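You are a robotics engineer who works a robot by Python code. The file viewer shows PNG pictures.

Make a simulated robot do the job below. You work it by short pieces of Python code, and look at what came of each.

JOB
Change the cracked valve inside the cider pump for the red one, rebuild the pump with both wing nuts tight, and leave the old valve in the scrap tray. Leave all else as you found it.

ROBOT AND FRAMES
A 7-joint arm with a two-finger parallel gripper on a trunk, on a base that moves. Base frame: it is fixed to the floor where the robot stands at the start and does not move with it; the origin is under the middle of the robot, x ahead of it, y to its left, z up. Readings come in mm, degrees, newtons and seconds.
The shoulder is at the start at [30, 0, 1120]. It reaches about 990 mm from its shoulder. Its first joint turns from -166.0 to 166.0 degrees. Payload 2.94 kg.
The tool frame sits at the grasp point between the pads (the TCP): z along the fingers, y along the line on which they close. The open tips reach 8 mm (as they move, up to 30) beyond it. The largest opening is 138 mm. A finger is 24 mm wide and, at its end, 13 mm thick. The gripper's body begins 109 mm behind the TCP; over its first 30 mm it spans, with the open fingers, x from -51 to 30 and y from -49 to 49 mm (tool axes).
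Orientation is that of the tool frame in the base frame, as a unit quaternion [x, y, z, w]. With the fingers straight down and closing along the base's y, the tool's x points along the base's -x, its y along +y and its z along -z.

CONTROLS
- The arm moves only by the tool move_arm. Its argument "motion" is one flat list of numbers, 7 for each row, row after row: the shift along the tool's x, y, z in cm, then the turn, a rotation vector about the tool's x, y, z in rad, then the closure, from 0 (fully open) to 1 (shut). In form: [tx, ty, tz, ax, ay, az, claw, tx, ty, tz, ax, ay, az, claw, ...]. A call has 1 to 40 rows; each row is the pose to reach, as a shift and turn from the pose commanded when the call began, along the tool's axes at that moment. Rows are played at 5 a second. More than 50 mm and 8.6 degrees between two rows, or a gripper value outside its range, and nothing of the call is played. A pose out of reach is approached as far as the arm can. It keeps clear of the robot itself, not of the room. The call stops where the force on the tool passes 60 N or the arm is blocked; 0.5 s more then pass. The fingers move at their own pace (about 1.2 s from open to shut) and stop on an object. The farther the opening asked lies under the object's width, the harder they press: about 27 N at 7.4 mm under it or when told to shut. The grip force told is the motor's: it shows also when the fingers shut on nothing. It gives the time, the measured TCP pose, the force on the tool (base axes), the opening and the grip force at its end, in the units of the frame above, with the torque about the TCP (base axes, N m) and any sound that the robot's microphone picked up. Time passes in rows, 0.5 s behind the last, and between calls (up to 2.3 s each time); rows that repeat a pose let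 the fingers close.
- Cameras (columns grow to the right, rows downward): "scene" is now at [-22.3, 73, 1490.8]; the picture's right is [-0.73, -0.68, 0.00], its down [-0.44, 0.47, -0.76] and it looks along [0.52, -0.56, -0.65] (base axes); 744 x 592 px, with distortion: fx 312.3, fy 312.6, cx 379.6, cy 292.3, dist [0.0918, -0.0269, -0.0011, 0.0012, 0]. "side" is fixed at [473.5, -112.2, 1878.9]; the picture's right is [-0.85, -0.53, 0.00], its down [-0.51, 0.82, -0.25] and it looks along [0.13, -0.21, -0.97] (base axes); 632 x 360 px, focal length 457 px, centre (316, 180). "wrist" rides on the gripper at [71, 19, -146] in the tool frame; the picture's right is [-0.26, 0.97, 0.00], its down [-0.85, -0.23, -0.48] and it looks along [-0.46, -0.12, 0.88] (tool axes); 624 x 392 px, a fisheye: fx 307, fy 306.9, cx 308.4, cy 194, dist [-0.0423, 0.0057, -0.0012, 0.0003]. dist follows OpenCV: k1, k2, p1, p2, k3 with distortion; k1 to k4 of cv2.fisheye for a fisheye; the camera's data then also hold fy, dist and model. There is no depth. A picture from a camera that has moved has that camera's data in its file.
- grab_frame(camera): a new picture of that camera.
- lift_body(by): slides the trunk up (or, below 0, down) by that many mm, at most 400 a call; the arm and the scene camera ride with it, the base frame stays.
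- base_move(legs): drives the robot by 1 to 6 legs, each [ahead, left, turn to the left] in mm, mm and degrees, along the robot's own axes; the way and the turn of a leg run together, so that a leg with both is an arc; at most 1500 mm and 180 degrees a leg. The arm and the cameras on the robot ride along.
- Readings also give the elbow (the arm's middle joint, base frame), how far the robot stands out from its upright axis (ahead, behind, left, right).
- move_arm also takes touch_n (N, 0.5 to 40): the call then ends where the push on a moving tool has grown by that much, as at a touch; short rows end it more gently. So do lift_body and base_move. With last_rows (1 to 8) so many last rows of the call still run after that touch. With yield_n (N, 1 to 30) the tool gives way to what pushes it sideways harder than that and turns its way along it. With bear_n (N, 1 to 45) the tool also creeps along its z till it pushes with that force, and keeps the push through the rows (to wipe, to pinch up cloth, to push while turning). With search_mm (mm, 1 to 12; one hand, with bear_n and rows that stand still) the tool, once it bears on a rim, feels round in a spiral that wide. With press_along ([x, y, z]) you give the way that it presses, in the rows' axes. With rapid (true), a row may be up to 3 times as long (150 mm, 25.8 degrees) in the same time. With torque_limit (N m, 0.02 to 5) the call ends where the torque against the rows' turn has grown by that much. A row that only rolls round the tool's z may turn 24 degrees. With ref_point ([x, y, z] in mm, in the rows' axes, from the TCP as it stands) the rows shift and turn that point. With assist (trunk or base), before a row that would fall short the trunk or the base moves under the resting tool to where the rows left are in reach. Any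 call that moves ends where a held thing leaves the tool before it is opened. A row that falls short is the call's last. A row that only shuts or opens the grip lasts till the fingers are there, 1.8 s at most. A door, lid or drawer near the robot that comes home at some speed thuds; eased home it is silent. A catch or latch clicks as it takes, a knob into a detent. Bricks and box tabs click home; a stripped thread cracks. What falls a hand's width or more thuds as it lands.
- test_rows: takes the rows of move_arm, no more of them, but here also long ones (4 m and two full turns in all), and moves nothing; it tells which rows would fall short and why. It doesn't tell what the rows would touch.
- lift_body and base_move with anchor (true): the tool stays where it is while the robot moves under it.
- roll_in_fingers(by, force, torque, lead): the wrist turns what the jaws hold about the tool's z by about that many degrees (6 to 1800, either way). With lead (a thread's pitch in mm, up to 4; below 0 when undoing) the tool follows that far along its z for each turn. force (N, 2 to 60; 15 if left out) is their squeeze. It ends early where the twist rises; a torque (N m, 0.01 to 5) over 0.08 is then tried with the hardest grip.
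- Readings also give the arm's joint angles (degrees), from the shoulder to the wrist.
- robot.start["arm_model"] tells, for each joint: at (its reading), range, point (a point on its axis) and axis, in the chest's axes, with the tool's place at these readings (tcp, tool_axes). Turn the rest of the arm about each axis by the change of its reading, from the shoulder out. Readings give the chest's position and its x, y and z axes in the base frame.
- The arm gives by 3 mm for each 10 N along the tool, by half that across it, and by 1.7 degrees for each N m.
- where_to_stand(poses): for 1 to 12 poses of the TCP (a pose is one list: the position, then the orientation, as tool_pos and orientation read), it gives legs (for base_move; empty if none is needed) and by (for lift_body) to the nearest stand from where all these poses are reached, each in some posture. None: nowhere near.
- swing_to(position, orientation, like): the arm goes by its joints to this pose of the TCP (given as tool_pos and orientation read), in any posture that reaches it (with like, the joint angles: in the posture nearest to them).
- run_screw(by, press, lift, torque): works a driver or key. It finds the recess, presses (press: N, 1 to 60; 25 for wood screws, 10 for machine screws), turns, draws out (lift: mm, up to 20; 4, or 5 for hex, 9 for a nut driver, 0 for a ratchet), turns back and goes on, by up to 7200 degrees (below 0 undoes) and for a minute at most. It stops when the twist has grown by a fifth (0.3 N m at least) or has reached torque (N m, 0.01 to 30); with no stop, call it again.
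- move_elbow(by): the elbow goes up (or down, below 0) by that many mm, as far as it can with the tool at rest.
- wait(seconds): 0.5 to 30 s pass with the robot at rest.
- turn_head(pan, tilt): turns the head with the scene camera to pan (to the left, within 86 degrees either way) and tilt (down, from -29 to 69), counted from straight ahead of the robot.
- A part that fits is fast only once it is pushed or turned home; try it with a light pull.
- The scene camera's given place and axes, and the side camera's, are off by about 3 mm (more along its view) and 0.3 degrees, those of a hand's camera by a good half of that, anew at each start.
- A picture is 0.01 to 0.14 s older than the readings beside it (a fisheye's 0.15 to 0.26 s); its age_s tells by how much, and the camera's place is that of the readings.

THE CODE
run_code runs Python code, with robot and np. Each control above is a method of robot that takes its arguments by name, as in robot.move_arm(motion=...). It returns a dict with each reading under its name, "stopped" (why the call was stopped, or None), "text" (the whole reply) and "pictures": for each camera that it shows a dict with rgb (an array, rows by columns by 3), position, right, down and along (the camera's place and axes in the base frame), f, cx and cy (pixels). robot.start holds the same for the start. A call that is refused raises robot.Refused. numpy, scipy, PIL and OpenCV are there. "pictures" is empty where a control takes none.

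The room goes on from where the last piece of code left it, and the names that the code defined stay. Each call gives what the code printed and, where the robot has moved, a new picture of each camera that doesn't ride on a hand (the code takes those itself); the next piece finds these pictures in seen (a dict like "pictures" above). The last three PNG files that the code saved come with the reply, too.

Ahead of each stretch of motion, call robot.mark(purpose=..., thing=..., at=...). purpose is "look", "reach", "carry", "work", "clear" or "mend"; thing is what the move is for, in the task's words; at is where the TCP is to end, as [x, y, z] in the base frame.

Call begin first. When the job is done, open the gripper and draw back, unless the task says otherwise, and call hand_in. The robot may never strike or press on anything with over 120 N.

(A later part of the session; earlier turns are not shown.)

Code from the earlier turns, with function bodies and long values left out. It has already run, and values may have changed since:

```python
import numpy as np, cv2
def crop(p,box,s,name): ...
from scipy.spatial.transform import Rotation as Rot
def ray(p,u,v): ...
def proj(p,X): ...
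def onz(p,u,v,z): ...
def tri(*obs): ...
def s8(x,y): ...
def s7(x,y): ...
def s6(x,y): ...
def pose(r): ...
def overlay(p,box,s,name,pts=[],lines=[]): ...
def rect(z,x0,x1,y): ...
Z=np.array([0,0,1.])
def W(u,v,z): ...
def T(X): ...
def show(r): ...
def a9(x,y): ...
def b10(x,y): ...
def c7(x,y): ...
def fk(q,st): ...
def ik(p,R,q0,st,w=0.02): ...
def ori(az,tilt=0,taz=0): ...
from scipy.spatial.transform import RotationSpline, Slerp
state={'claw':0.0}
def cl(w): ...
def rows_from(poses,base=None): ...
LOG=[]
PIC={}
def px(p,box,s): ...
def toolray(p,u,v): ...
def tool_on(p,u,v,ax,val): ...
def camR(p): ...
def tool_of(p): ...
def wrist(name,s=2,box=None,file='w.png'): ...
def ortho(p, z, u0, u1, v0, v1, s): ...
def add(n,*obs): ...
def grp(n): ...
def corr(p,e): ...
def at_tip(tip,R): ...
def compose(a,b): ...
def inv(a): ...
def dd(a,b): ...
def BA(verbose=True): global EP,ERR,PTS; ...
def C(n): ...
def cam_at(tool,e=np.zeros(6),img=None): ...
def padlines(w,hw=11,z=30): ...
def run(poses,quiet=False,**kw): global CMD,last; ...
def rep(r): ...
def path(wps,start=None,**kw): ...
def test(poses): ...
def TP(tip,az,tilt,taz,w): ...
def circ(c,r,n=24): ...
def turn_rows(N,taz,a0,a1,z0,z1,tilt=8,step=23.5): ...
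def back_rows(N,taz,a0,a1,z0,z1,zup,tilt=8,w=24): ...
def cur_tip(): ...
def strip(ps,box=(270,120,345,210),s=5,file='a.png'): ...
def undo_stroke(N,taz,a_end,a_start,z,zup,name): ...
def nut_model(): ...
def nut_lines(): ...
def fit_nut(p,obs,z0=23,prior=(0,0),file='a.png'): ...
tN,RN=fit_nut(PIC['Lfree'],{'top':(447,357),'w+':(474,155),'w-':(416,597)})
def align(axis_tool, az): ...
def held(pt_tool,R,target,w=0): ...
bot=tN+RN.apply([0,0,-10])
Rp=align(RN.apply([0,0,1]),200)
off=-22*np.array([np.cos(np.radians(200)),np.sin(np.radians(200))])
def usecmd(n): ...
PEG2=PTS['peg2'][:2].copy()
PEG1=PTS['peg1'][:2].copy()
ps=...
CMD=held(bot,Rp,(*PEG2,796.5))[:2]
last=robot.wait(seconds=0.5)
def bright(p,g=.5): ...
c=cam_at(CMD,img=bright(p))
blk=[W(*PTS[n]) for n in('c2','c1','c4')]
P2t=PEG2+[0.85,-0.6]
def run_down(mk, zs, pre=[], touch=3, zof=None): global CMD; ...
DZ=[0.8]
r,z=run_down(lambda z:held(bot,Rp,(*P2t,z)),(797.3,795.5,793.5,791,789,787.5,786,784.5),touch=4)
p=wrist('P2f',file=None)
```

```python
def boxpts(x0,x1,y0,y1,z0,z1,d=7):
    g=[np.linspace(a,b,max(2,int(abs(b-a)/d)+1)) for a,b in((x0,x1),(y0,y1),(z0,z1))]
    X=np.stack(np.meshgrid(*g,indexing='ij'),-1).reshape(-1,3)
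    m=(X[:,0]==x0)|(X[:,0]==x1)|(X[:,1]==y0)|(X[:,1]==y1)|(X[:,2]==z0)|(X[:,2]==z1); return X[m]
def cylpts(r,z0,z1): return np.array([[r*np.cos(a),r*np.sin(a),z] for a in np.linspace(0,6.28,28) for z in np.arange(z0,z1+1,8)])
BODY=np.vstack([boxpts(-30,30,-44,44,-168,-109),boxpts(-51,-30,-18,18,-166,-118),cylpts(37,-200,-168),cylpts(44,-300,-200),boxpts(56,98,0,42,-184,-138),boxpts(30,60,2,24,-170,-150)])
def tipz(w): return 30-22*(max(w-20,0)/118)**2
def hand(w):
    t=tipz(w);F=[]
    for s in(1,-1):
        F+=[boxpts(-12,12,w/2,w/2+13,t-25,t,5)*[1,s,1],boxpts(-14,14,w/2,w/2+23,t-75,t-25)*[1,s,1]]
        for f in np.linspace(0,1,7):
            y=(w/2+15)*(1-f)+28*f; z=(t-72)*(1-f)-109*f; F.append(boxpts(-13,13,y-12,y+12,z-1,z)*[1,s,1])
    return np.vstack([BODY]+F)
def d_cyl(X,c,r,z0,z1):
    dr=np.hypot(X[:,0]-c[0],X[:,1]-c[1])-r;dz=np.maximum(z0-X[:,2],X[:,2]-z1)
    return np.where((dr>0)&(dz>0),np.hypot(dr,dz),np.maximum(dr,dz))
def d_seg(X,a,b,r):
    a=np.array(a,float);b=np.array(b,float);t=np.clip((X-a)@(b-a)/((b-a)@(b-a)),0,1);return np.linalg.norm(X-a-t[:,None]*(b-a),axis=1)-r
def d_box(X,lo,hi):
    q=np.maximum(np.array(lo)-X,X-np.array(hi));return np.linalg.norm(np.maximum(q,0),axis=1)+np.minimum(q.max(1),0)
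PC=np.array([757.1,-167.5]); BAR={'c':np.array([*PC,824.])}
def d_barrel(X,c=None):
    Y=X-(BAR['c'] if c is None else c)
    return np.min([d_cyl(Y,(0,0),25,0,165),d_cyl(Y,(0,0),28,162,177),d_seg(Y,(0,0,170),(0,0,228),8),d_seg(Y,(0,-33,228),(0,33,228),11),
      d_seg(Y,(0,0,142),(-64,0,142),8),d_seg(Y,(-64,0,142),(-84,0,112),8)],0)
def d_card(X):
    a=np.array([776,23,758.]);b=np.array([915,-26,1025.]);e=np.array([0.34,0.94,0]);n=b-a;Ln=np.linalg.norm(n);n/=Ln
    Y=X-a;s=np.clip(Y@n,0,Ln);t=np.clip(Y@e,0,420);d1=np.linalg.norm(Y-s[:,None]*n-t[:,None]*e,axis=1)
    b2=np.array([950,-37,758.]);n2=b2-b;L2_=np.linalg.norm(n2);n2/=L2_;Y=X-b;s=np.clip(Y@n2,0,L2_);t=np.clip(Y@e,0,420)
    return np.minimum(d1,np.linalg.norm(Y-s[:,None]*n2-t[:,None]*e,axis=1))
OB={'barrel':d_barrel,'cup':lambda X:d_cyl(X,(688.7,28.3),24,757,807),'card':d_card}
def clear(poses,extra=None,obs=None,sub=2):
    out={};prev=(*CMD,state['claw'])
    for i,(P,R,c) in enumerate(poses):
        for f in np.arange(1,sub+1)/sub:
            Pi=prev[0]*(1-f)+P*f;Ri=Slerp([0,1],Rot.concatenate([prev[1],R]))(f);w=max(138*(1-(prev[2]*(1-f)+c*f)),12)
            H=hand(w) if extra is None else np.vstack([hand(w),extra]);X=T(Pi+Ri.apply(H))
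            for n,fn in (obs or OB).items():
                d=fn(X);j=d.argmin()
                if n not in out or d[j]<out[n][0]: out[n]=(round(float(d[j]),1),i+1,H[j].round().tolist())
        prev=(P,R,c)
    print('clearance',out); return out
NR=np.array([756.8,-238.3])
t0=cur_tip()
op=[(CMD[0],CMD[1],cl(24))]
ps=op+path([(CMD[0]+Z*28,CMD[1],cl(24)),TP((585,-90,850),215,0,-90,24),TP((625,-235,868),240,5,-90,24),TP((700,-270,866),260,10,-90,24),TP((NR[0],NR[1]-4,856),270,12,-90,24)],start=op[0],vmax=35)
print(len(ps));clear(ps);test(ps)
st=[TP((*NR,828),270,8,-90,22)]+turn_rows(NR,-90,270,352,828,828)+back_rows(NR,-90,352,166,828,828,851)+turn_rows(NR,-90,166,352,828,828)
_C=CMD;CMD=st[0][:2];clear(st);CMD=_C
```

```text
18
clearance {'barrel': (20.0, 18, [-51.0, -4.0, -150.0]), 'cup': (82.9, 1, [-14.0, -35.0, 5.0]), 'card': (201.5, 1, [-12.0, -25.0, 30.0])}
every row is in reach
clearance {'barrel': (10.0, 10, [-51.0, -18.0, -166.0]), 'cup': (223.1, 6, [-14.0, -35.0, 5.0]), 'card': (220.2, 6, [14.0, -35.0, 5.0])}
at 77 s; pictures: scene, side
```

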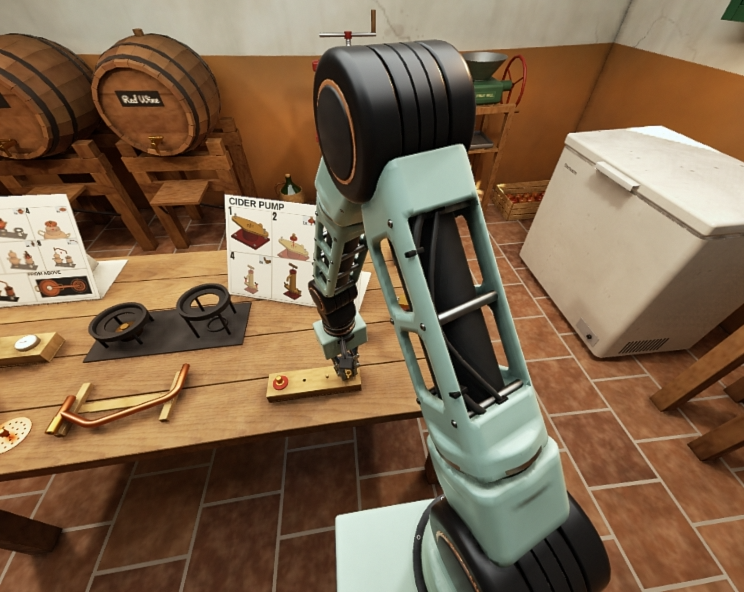

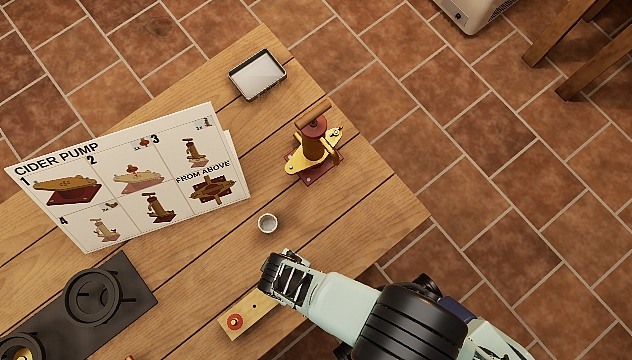

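```python
def settle(name,s=2,box=None,file='w.png'):
    global last
    last=robot.wait(seconds=0.5); p=wrist(name,s,box,file); p['cmd']=CMD; usecmd(name); return p
robot.mark(purpose='clear',thing='left wing nut',at=(CMD[0]+Z*22).tolist())
r=run([(CMD[0],CMD[1],cl(24)),(CMD[0]+Z*9,CMD[1],cl(24)),(CMD[0]+Z*22,CMD[1],cl(24))])
robot.mark(purpose='reach',thing='right wing nut',at=at_tip((*NR,828),ori(270,8,-90)).tolist())
ps=path([TP((585,-90,850),215,0,-90,24),TP((625,-235,868),240,5,-90,24),TP((700,-270,866),260,10,-90,24),TP((NR[0],NR[1]-3,853),270,12,-90,24)],vmax=35)
assert clear(ps)['barrel'][0]>12
r=run(ps)
p=settle('R0'); overlay(p,(250,110,370,230),8,'a.png',[W(*NR,834)],[circ((*NR,834),8.2)])
```

```text
t 78.2 stop None | tip [556.3  64.2 814.4] az -160.0 z [ 0.03 -0.02 -1.  ] | meas-cmd [-2.3  0.8  1.3] [ 0.   0.4 -0. ] | F [ 0.1 -0.4  1.1] M [-0.01  0.05 -0.03] w 24.0 g 0.0 q7 9.1
clearance {'barrel': (19.5, 15, [-51.0, -4.0, -158.0]), 'cup': (83.4, 2, [-12.0, -25.0, 30.0]), 'card': (203.1, 2, [-12.0, -25.0, 30.0])}
t 81.7 stop None | tip [ 754.3 -242.3  854.8] az -89.7 z [-0.    0.21 -0.98] | meas-cmd [-2.5 -1.   1.8] [ 0.1 -0.   0.3] | F [0.3 0.9 0. ] M [ 0.01  0.01 -0.02] w 24.0 g 0.1 q7 -103.8
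at 82 s; pictures: scene, side, w.png, a.png
```

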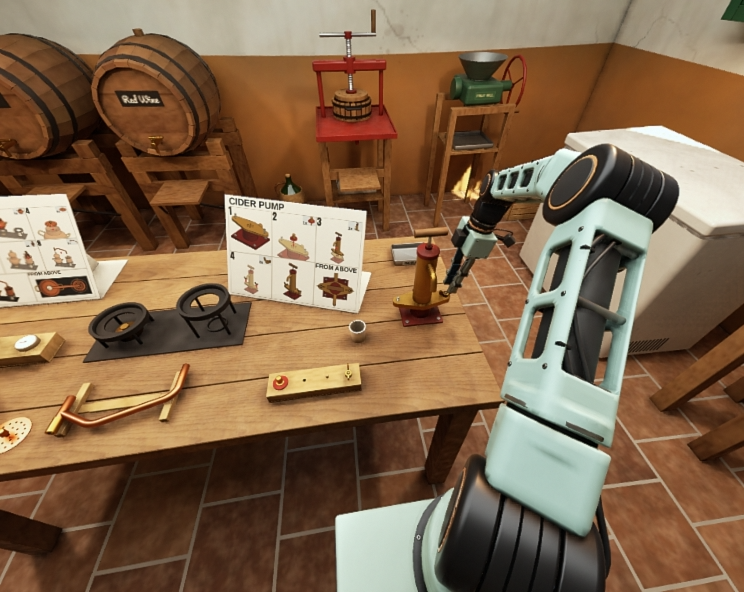

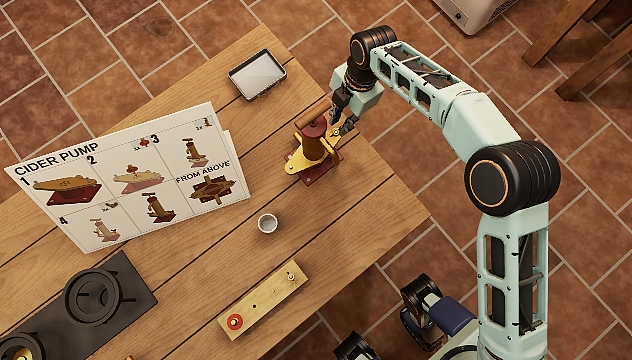

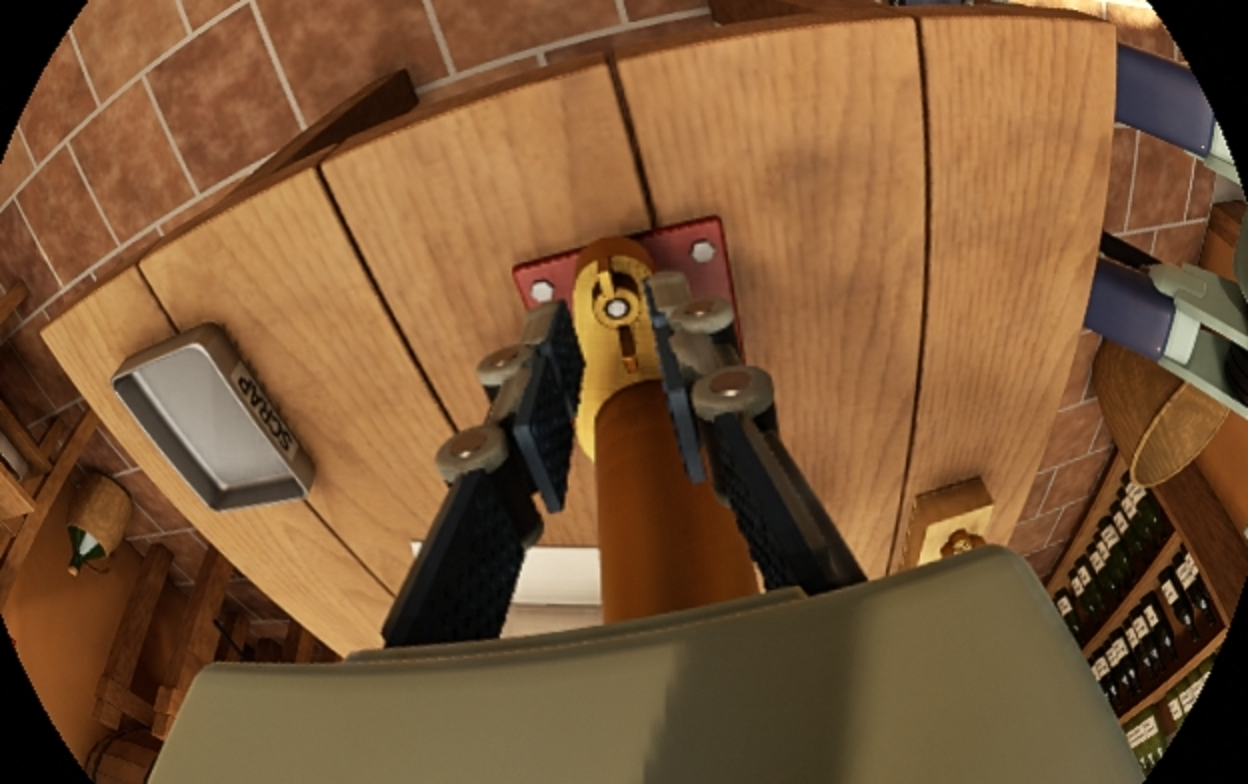

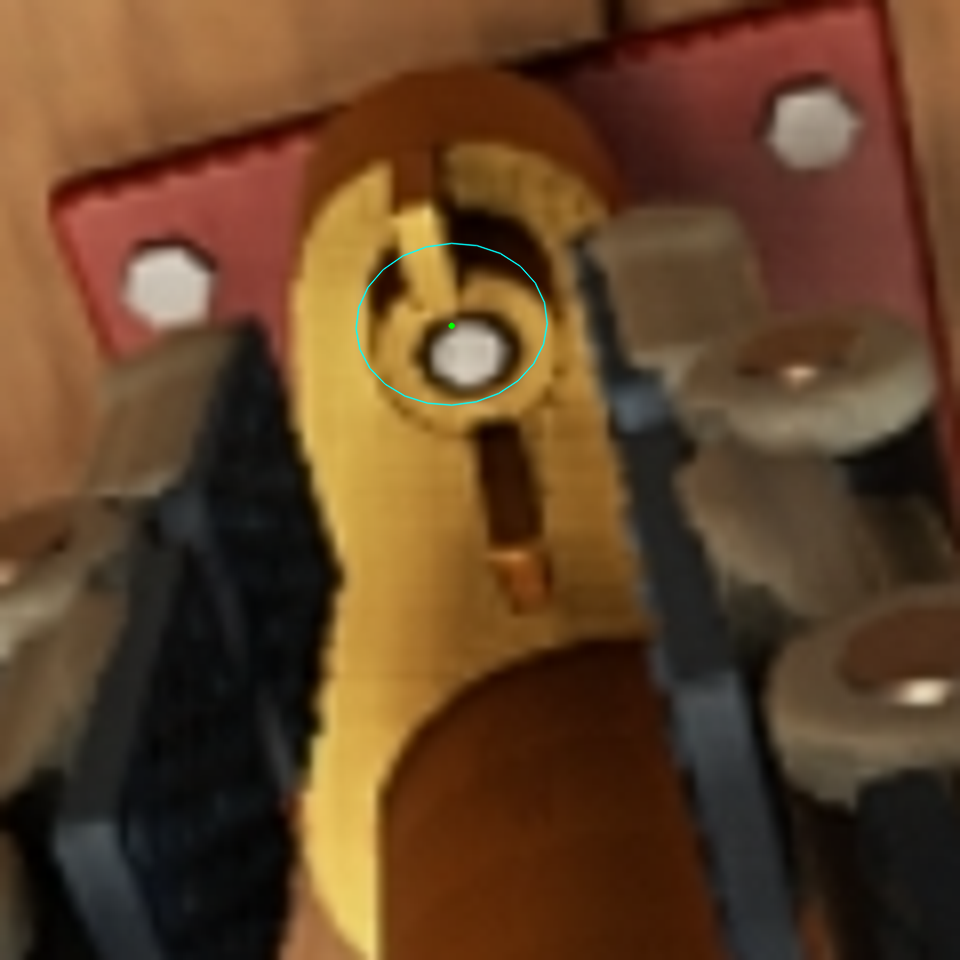

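```python
k=px(p,(250,110),8)
for z in (833,834,835.5): print(T(onz(*k(467,353),z)))
print('bolts',T(onz(*k(813,125),768.7)),T(onz(*k(169,287),768.7)),PTS['bolt3'])
print(dd(pose(last),CMD),dd(p['tool'],CMD))
for L in LOG[-16:]: print(dd(pose(L),L['cmd'])[0].round(1) if 'cmd' in L else None)
```

```text
[ 756.34 -234.55  833.  ]
[ 756.23 -235.18  834.  ]
[ 756.06 -236.13  835.5 ]
bolts [ 718.1  -212.79  768.7 ] [ 794.16 -213.    768.7 ] [ 718.55 -215.09  769.23]
(array([-2.52, -0.82,  1.76]), array([ 0.2 , -0.09,  0.22])) (array([-0.11, -1.1 ,  2.44]), array([ 0.21, -0.14,  0.08]))
[-1.7  2.3 -0.6]
[-3.1  1.6  2.8]
[-1.9  1.3 -1. ]
[-1.   1.6 -1.4]
[-1.3  1.3 -1.1]
[-0.9  1.5 -0.7]
[-0.8  1.5 -1.2]
[-2.6  0.6 -0.5]
[-1.9  1.7 -1.8]
[-1.   1.5 -0.2]
[-2.4  2.1  2.4]
[-1.6  0.5  1.1]
[0. 0. 0.]
[-3.2  1.8  0.8]
[-2.3  0.8  1.3]
[-2.5 -1.   1.8]
at 82 s; pictures: none, as the robot has not moved
```

```python
NR=np.array([756.3,-234.8])
pre=[TP((NR[0],NR[1]-1,848),270,11.3,-90,22),TP((*NR,843),270,10.3,-90,22),TP((*NR,838),270,9.1,-90,22),TP((*NR,834),270,8,-90,22)]
DZ[0]=0.8
r,z=run_down(lambda z:TP((*NR,z),270,8,-90,22),np.arange(831.5,818,-1.5),pre=pre)
p=settle('R1',file=None); overlay(p,(250,120,370,240),8,'a.png',[W(*NR,z+8.4)],[circ((*NR,z+8.4),8.2)])
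print(dd(pose(last),CMD),dd(p['tool'],CMD))
```

```text
t 85.1 stop stopped in row 11: the force on the tool changed by as much as was asked; the commanded pose now lies on the row's line, as far along as the tool got | tip [ 754.  -233.8  825.6] az -89.9 z [ 0.    0.14 -0.99] | meas-cmd [-2.3  0.9  0.8] [ 0.1 -0.   0.1] | F [-0.6  0.1  0.6] M [-0.03  0.01 -0.02] w 21.7 g 0.1 q7 -100.2
    stopped in row 11 the force on the tool changed by as much as was asked; the commanded pose now lies on the row's line, as far along as the tool got
   z reached 824.8
(array([-2.34,  0.89,  0.8 ]), array([ 0.4 , -0.06,  0.12])) (array([-0.22,  1.46,  3.09]), array([0.35, 0.07, 0.07]))
at 86 s; pictures: scene, side, a.png
```

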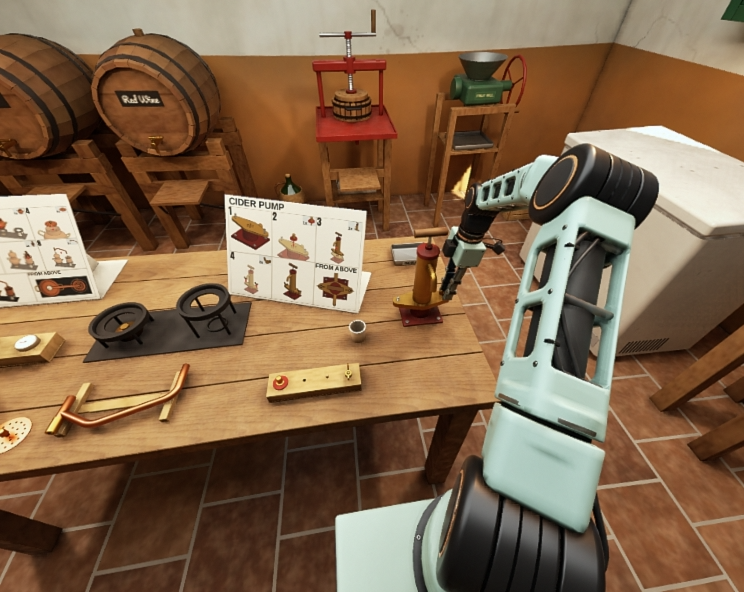

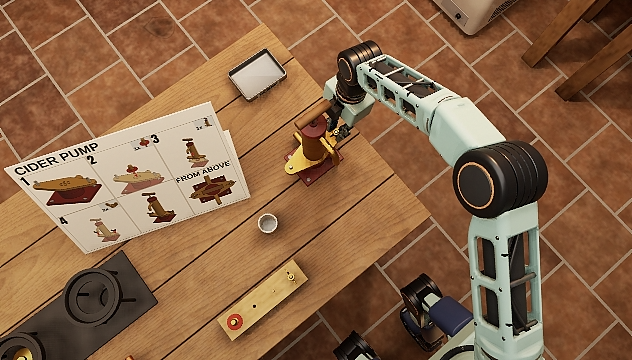

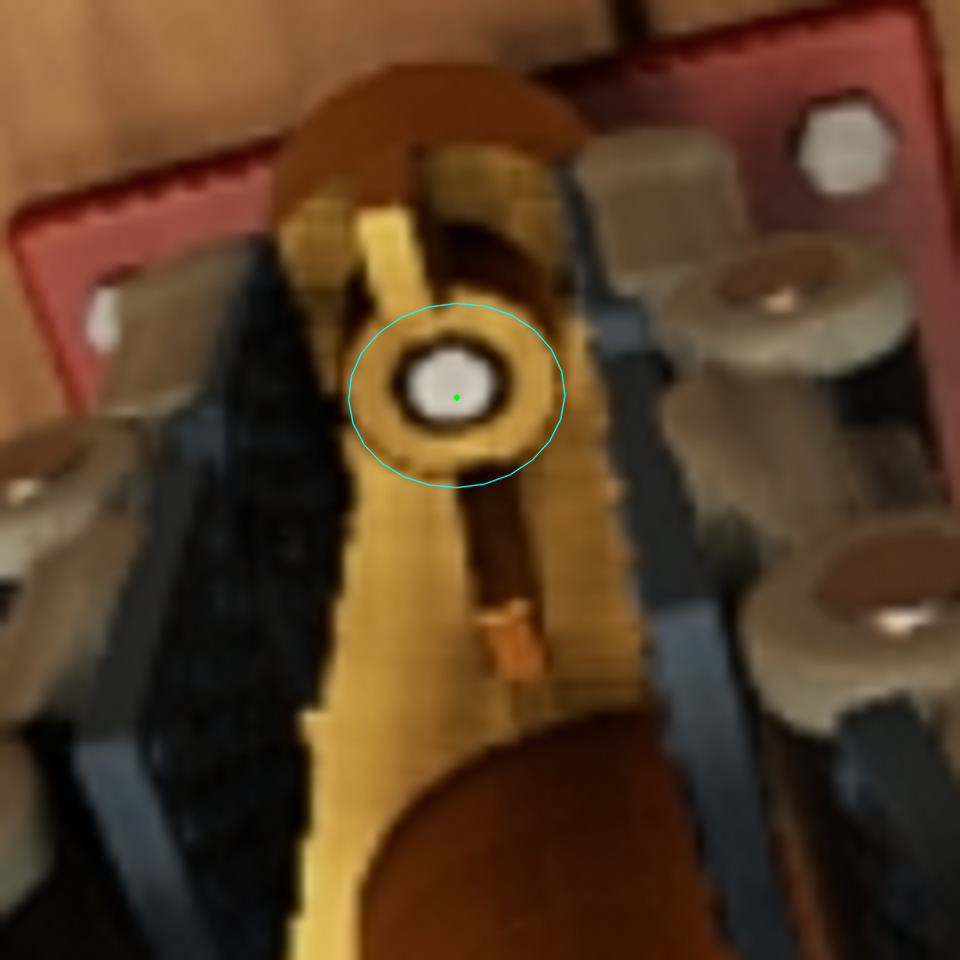

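```python
NR=np.array([756.5,-235.9]); zg=827.3
robot.mark(purpose='work',thing='right wing nut',at=at_tip((*NR,zg),ori(270,8,-90)).tolist())
r=run([TP((*NR,zg),270,8,-90,22),TP((*NR,zg),270,8,-90,0)])
def az_of(R,tilt,taz):
    x=T(((ori(0,tilt,taz)*ori(0).inv()).inv()*R).apply([1,0,0])); return np.degrees(np.arctan2(x[1],x[0]))%360
r=run([TP((*NR,zg),a,8,-90,0) for a in np.arange(276,318,6)],torque_limit=0.35)
print(r['text'])
p=wrist('R2',file=None); crop(p,(250,120,370,240),6,'a.png')
```

```text
t 86.7 stop None | tip [ 754.5 -234.5  828. ] az -89.7 z [-0.01  0.14 -0.99] | meas-cmd [-1.8  1.2  0.7] [0.3 0.2 0.3] | F [-2.2  0.5 -0.1] M [0.03 0.02 0.  ] w 17.3 g 26.8 q7 -100.3
t 89.1 stop None | tip [ 754.2 -234.6  827.2] az -47.4 z [-0.    0.14 -0.99] | meas-cmd [-2.2  1.3 -0.1] [-0.   0.2  0.4] | F [-0.5 -0.2 -0.9] M [0.01 0.08 0.  ] w 15.7 g 27.2 q7 -137.0
time_s: 89.1
tool_pos: [633.0, -474.7, 856.9]
orientation: [0.832, -0.55, -0.019, -0.067]
contact_force: [-0.5, 0.0, -0.9]
torque: [0.03, 0.07, 0.0]
gripper_width: 15.7
grasp_force: 27.2
joint angles: [37.9, 58.7, 33.4, 72.0, -24.2, 59.4, -137.0]
elbow: [332.6, -388.9, 1281.3]
joints allow a turn about the tool's z of: [350.0, -50.0]
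trunk travel left (down, up): [-341.0, 112.0]
robot x, y, heading: [111.8, -116.4, -19.2]
stands out: [665.0, 283.0, 283.0, 283.0]
chest position: [112.3, -119.1, 1121.2]
chest axes: [[0.9443, -0.3292, 0.0], [0.3292, 0.9443, 0.0], [0.0, 0.0, 1.0]]
head pan, tilt: [-8.0, 44.9]
at 89 s; pictures: scene, side, a.png
```

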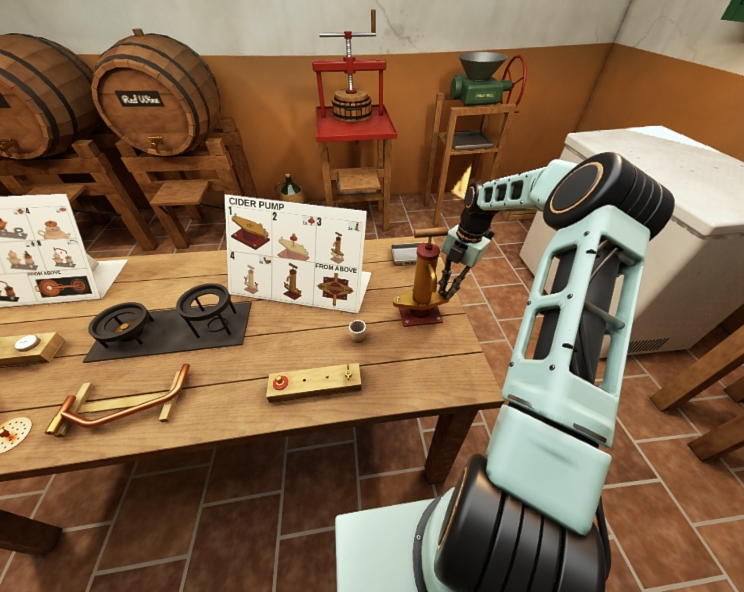

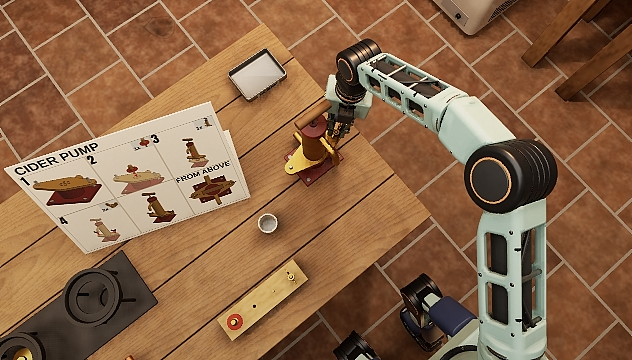

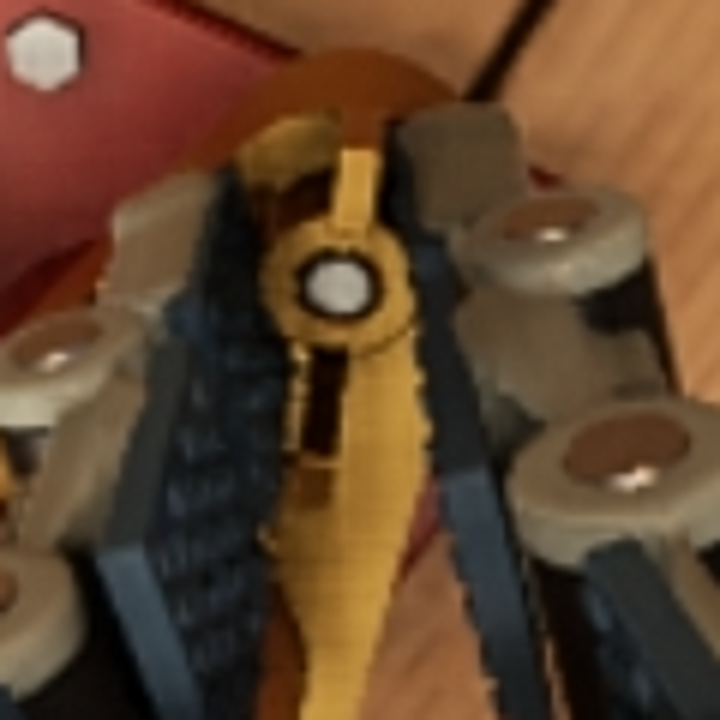

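```python
ps=turn_rows(NR,-90,312,352,zg,zg+.2)
r=run(ps)
pics=[];nR=1
for i in range(4):
    r,p=undo_stroke(NR,-90,352,166,zg+.4+.45*i,850+.5*i,'Ru%d'%nR)
    nR+=1; pics.append(p)
    if r['stopped'] or r['mean force'][2]>-2 or not 14<r['gripper_width']<19: break
strip(pics[-4:])
```

```text
t 89.9 stop None | tip [ 754.6 -234.3  827.5] az -7.5 z [-0.    0.13 -0.99] | meas-cmd [-1.8  1.8 -0. ] [-0.4  0.   0.4] | F [3.1 1.3 2. ] M [-0.19  0.08 -0.02] w 16.5 g 27.4 q7 -171.9
t 95.8 stop None | tip [ 754.6 -234.2  827.9] az -7.6 z [-0.01  0.14 -0.99] | meas-cmd [-1.5  1.7 -2.8] [-0.   0.8  0.3] | F [-2.   1.8 -1.6] M [-0.19  0.18 -0.01] w 16.5 g 27.3 q7 -171.4
    mean force [-1.04, 2.59, -1.53]
at 96 s; pictures: scene, side, a.png
```

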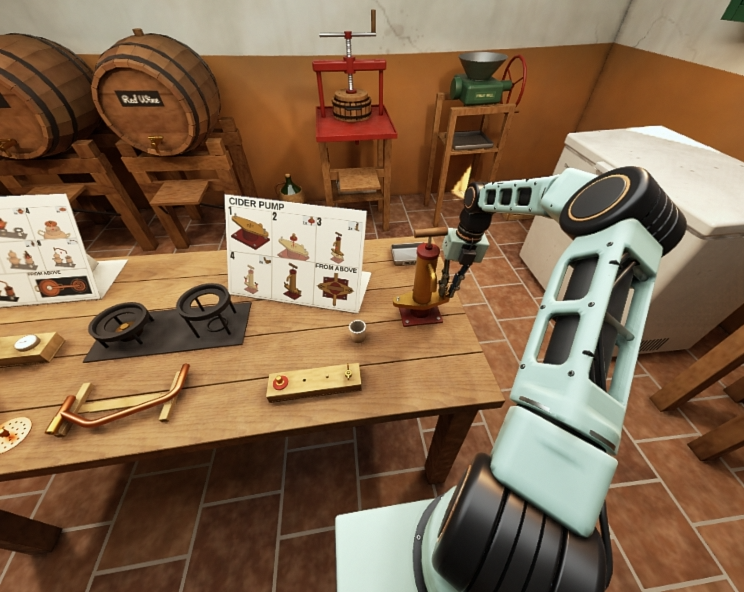

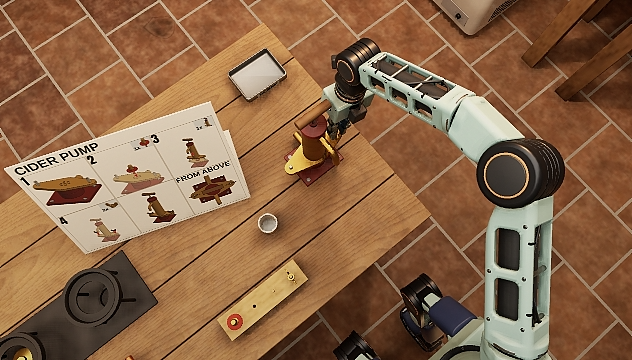

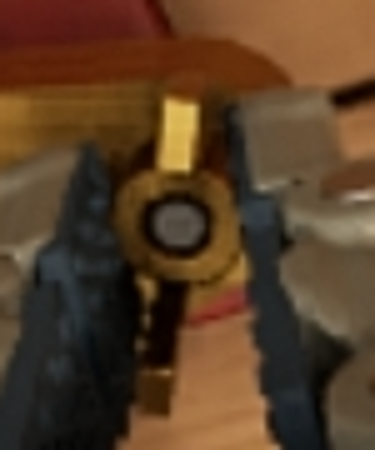

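```python
def undo2(N,taz,a_now,a_start,a_end,z,zup,name,check=False):
    ps=back_rows(N,taz,a_now,a_start,cur_tip()[2],z,zup)+[TP((*N,z),a_start,8,taz,0)]
    ps+=turn_rows(N,taz,a_start,a_end,z,z+.6)+[TP((*N,z+3.3),a_end,8,taz,0)]*3
    if check: assert clear(ps)['barrel'][0]>6
    r=run(ps)
    p=wrist(name,file=None); p['cmd']=CMD
    return r,p
a_now=352
for i in range(1,5):
    r,p=undo2(NR,-90,a_now,160,346,zg+.4+.45*i,850+.5*i,'Ru%d'%nR,check=(i==1)); a_now=346
    nR+=1; pics.append(p)
    if r['stopped'] or r['mean force'][2]>-1 or not 14<r['gripper_width']<19: break
strip(pics[-4:])
```

```text
clearance {'barrel': (7.3, 6, [-51.0, -18.0, -166.0]), 'cup': (221.4, 1, [-14.0, -35.0, 5.0]), 'card': (217.8, 1, [14.0, -35.0, 5.0])}
t 102.2 stop None | tip [ 755.3 -234.6  831.3] az -13.5 z [-0.    0.13 -0.99] | meas-cmd [-1.2  1.5 -0.2] [-0.3 -0.   0.4] | F [ 4.2  1.8 -3.3] M [-0.15  0.13 -0.07] w 16.5 g 26.9 q7 -165.5
    mean force [4.24, 1.57, -3.02]
t 108.5 stop None | tip [ 753.5 -234.8  829.2] az -13.5 z [-0.01  0.14 -0.99] | meas-cmd [-2.8  1.2 -2.7] [-0.2  0.4  0.4] | F [ 0.9  3.6 -4. ] M [-0.18  0.19 -0.03] w 16.5 g 26.3 q7 -165.3
    mean force [2.22, 2.9, -4.06]
t 114.8 stop None | tip [ 753.4 -233.5  829.5] az -13.5 z [-0.01  0.13 -0.99] | meas-cmd [-2.9  2.6 -2.9] [-0.3  0.3  0.4] | F [ 1.7  3.3 -6.1] M [-0.14  0.1  -0.06] w 16.5 g 26.7 q7 -165.0
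    mean force [2.1, 2.82, -5.86]
t 121.5 stop None | tip [ 755.4 -234.2  830.7] az -13.5 z [-0.01  0.14 -0.99] | meas-cmd [-1.   1.8 -2.1] [-0.2  0.2  0.4] | F [-1.2  0.7 -4.2] M [-0.23  0.12  0.  ] w 16.5 g 27.1 q7 -164.9
    mean force [-0.08, 1.91, -3.77]
at 122 s; pictures: scene, side, a.png
```

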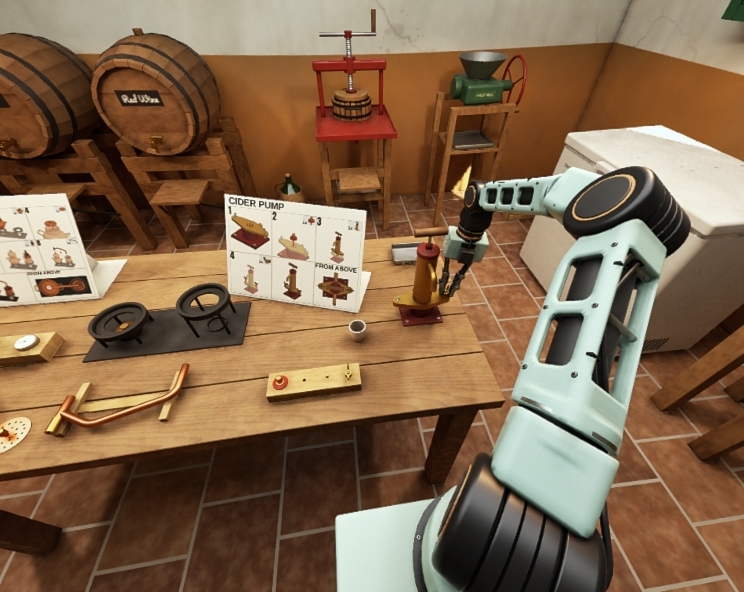

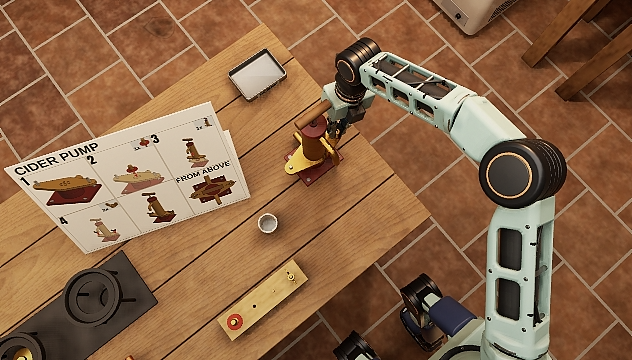

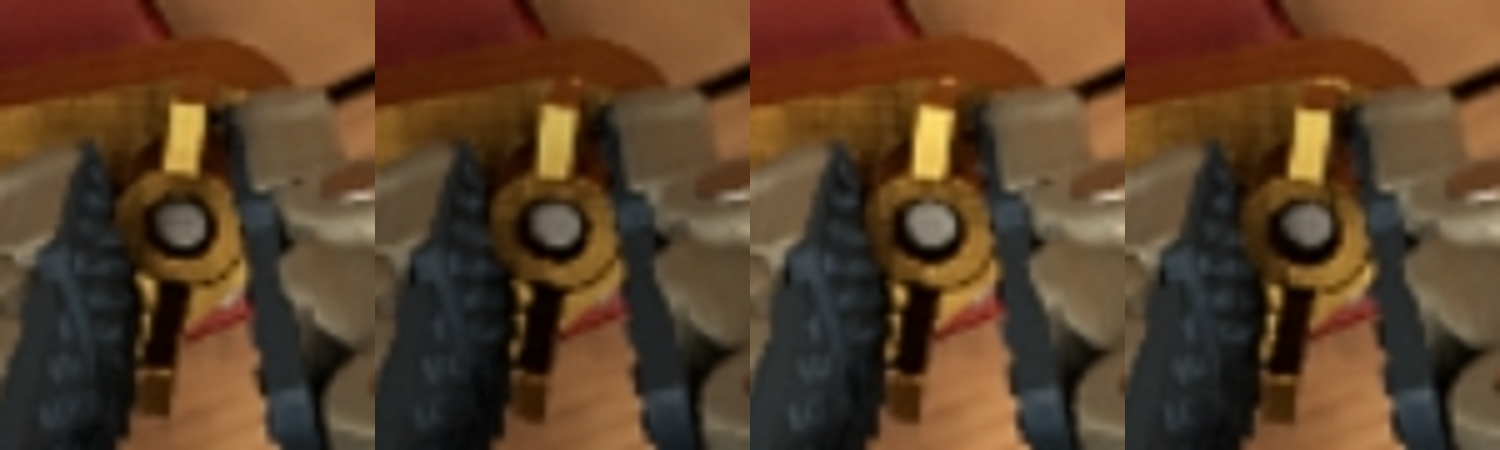

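```python
NR=np.array([756.6,-235.6])
for i in range(5,8):
    r,p=undo2(NR,-90,346,160,346,zg+.4+.45*i,850+.5*i,'Ru%d'%nR)
    nR+=1; pics.append(p)
    if r['stopped'] or r['mean force'][2]>-1.5 or not 14<r['gripper_width']<19: break
strip(pics[-4:])
```

```text
t 128.0 stop None | tip [ 753.  -233.4  831.1] az -13.5 z [-0.01  0.13 -0.99] | meas-cmd [-3.3  2.4 -2.2] [-0.4  0.4  0.4] | F [-2.6  1.6 -6.1] M [-0.22  0.22  0.01] w 16.9 g 27.3 q7 -164.5
    mean force [-1.51, 1.41, -6.4]
t 134.6 stop None | tip [ 755.1 -234.5  831.3] az -13.5 z [-0.    0.13 -0.99] | meas-cmd [-1.5  1.4 -2.4] [-0.5  0.1  0.4] | F [ 2.4 -2.1 -6.6] M [-0.29  0.11 -0.03] w 16.3 g 27.1 q7 -164.4
    mean force [1.35, -2.31, -6.14]
t 141.3 stop None | tip [ 752.2 -233.8  834.1] az -13.5 z [-0.01  0.14 -0.99] | meas-cmd [-4.2  1.8 -0.1] [0.  0.5 0.4] | F [-4.   1.4 -1.2] M [0.02 0.16 0.01] w 15.8 g 27.1 q7 -165.0
    mean force [-2.74, 2.67, -1.41]
at 141 s; pictures: scene, side, a.png
```

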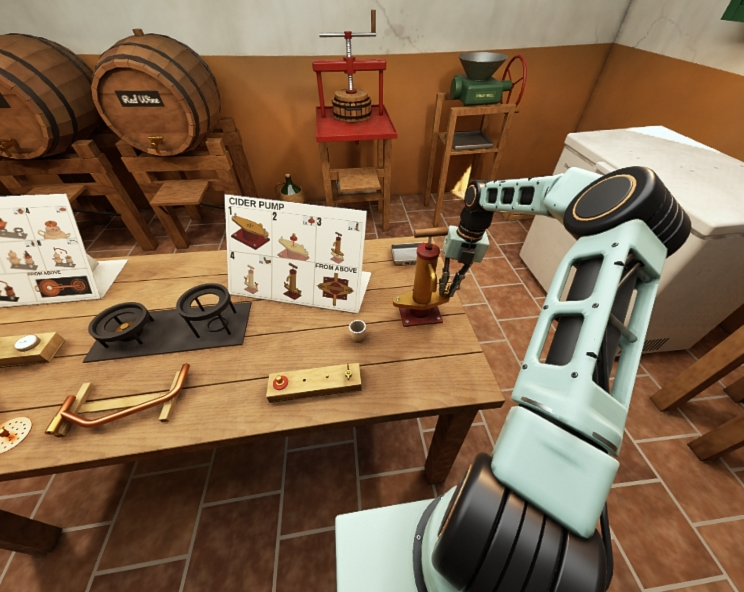

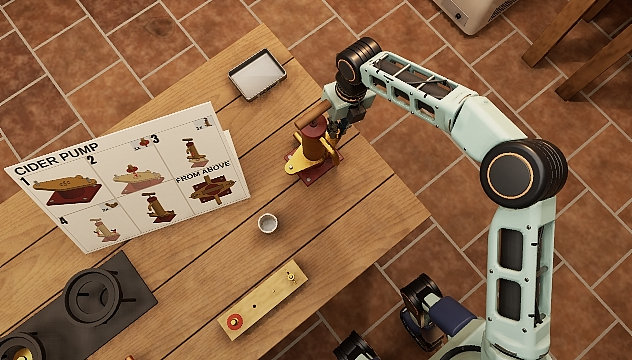

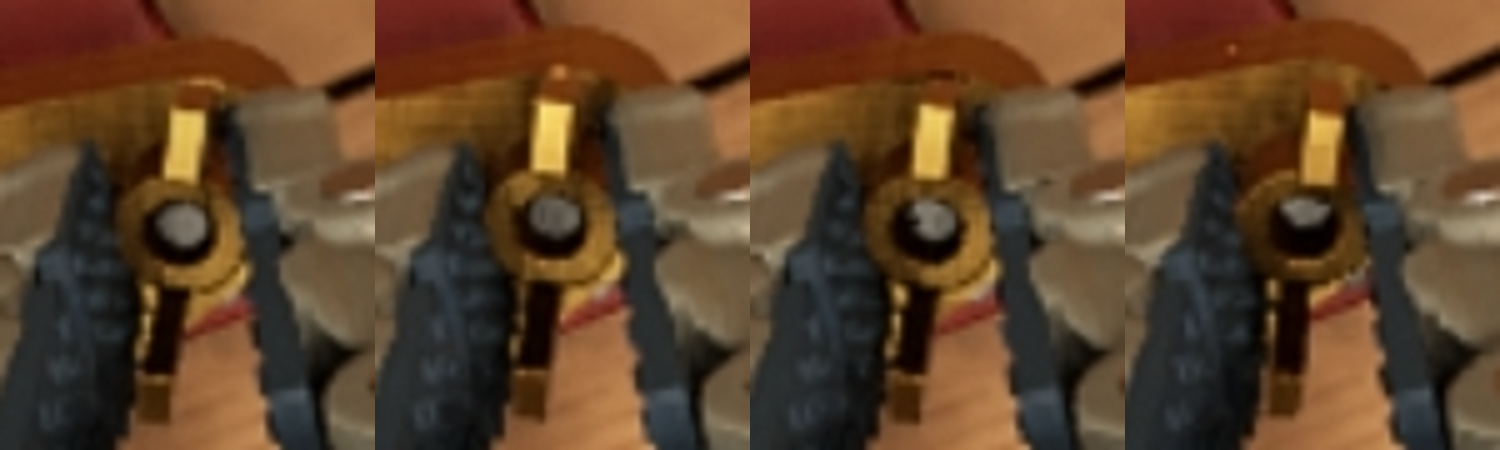

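```python
robot.mark(purpose='carry',thing='right wing nut',at=W(556,115,820).tolist())
t0=cur_tip()
ps=[TP((t0[0]-.5,t0[1]+.1-dz*.1-max(0,dz-8)*.4,t0[2]+dz),346,8,-90,0) for dz in (2,4.5,7.5,11,15)]
clear(ps)
r=run(ps,touch_n=12)
p=wrist('Rfree',file=None); p['cmd']=CMD; crop(bright(p,.7),(250,120,370,240),8,'a.png')
```

```text
clearance {'barrel': (8.7, 3, [-15.0, -44.0, -168.0]), 'cup': (227.3, 1, [-14.0, -29.0, 5.0]), 'card': (223.2, 1, [30.0, -44.0, -109.0])}
t 142.8 stop None | tip [ 753.9 -239.   848.7] az -13.7 z [-0.    0.14 -0.99] | meas-cmd [-2.2  0.8 -0.5] [-0.1  0.   0.2] | F [-0.2  0.  -0.3] M [-0.    0.01 -0.02] w 15.8 g 27.0 q7 -165.5
at 143 s; pictures: scene, side, a.png
```

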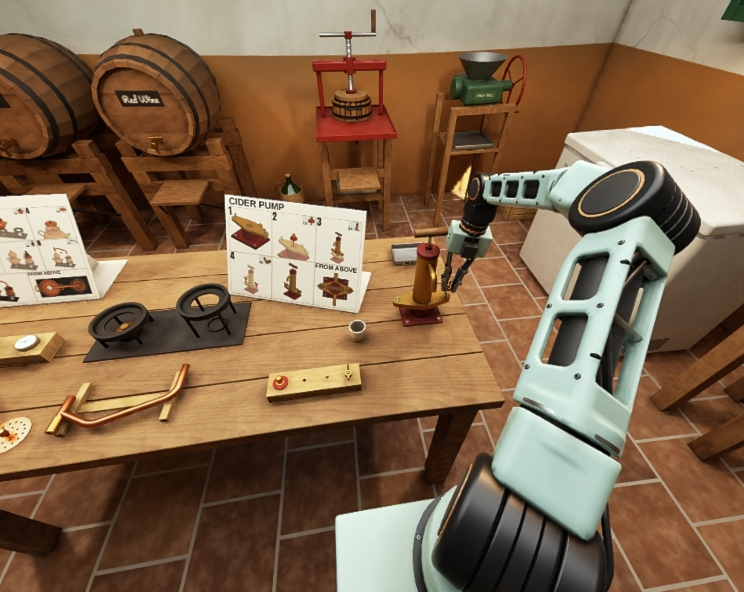

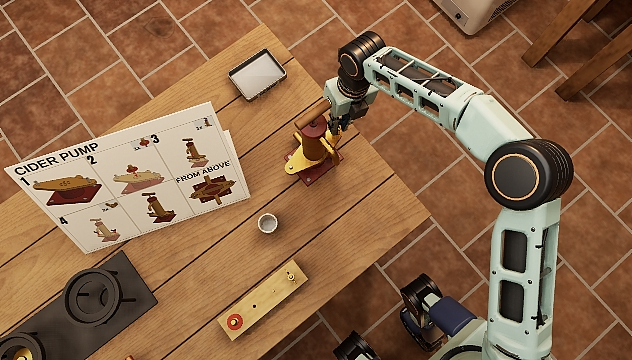

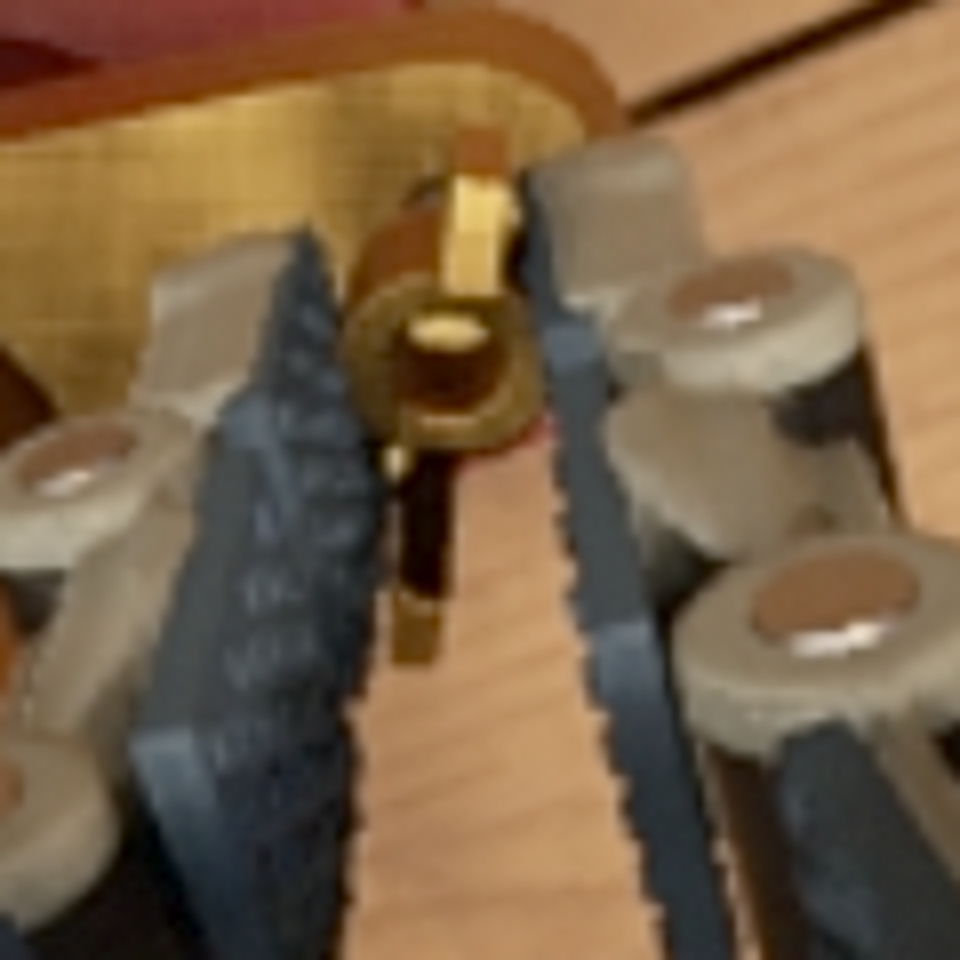

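```python
tN,RN=fit_nut(PIC['Rfree'],{'top':(446,362),'w+':(479,176),'w-':(416,600)},file='b.png')
bot=tN+RN.apply([0,0,-10]); Rp=align(RN.apply([0,0,1]),200)
ps=path([TP((725,-272,862),320,8,-90,0),TP((630,-255,865),280,5,-90,0),TP((585,-100,855),240,0,-90,0),held(bot,Rp,(578,70,835)),held(bot,Rp,(*(PEG1+off),814))],vmax=36)
print(len(ps)); assert clear(ps)['barrel'][0]>8
r=run(ps)
p=settle('P1'); overlay(p,(250,80,370,200),8,'a.png',[W(*PEG1,796.8)])
```

```text
hub top [ 1.24 -0.18 22.73] axis(up) in tool [-0.12 -0.02 -0.99] euler [-1.18  6.69 22.73] res [-0.1  1.   0.1 -0.5  0.1 -0.6 -0.2 -0.2 -0.4  1.3]
22
clearance {'barrel': (13.7, 1, [-15.0, -44.0, -161.0]), 'cup': (75.1, 19, [-12.0, -19.0, 30.0]), 'card': (196.4, 19, [-12.0, -19.0, 30.0])}
t 147.7 stop None | tip [578.  125.3 815.2] az -159.8 z [ 0.12  0.02 -0.99] | meas-cmd [-0.7  1.8 -1.7] [ 0.  -0.1  0.1] | F [ 0.1 -0.7 -0.2] M [ 0.02 -0.    0.01] w 15.8 g 27.3 q7 19.6
at 148 s; pictures: scene, side, b.png, w.png, a.png
```

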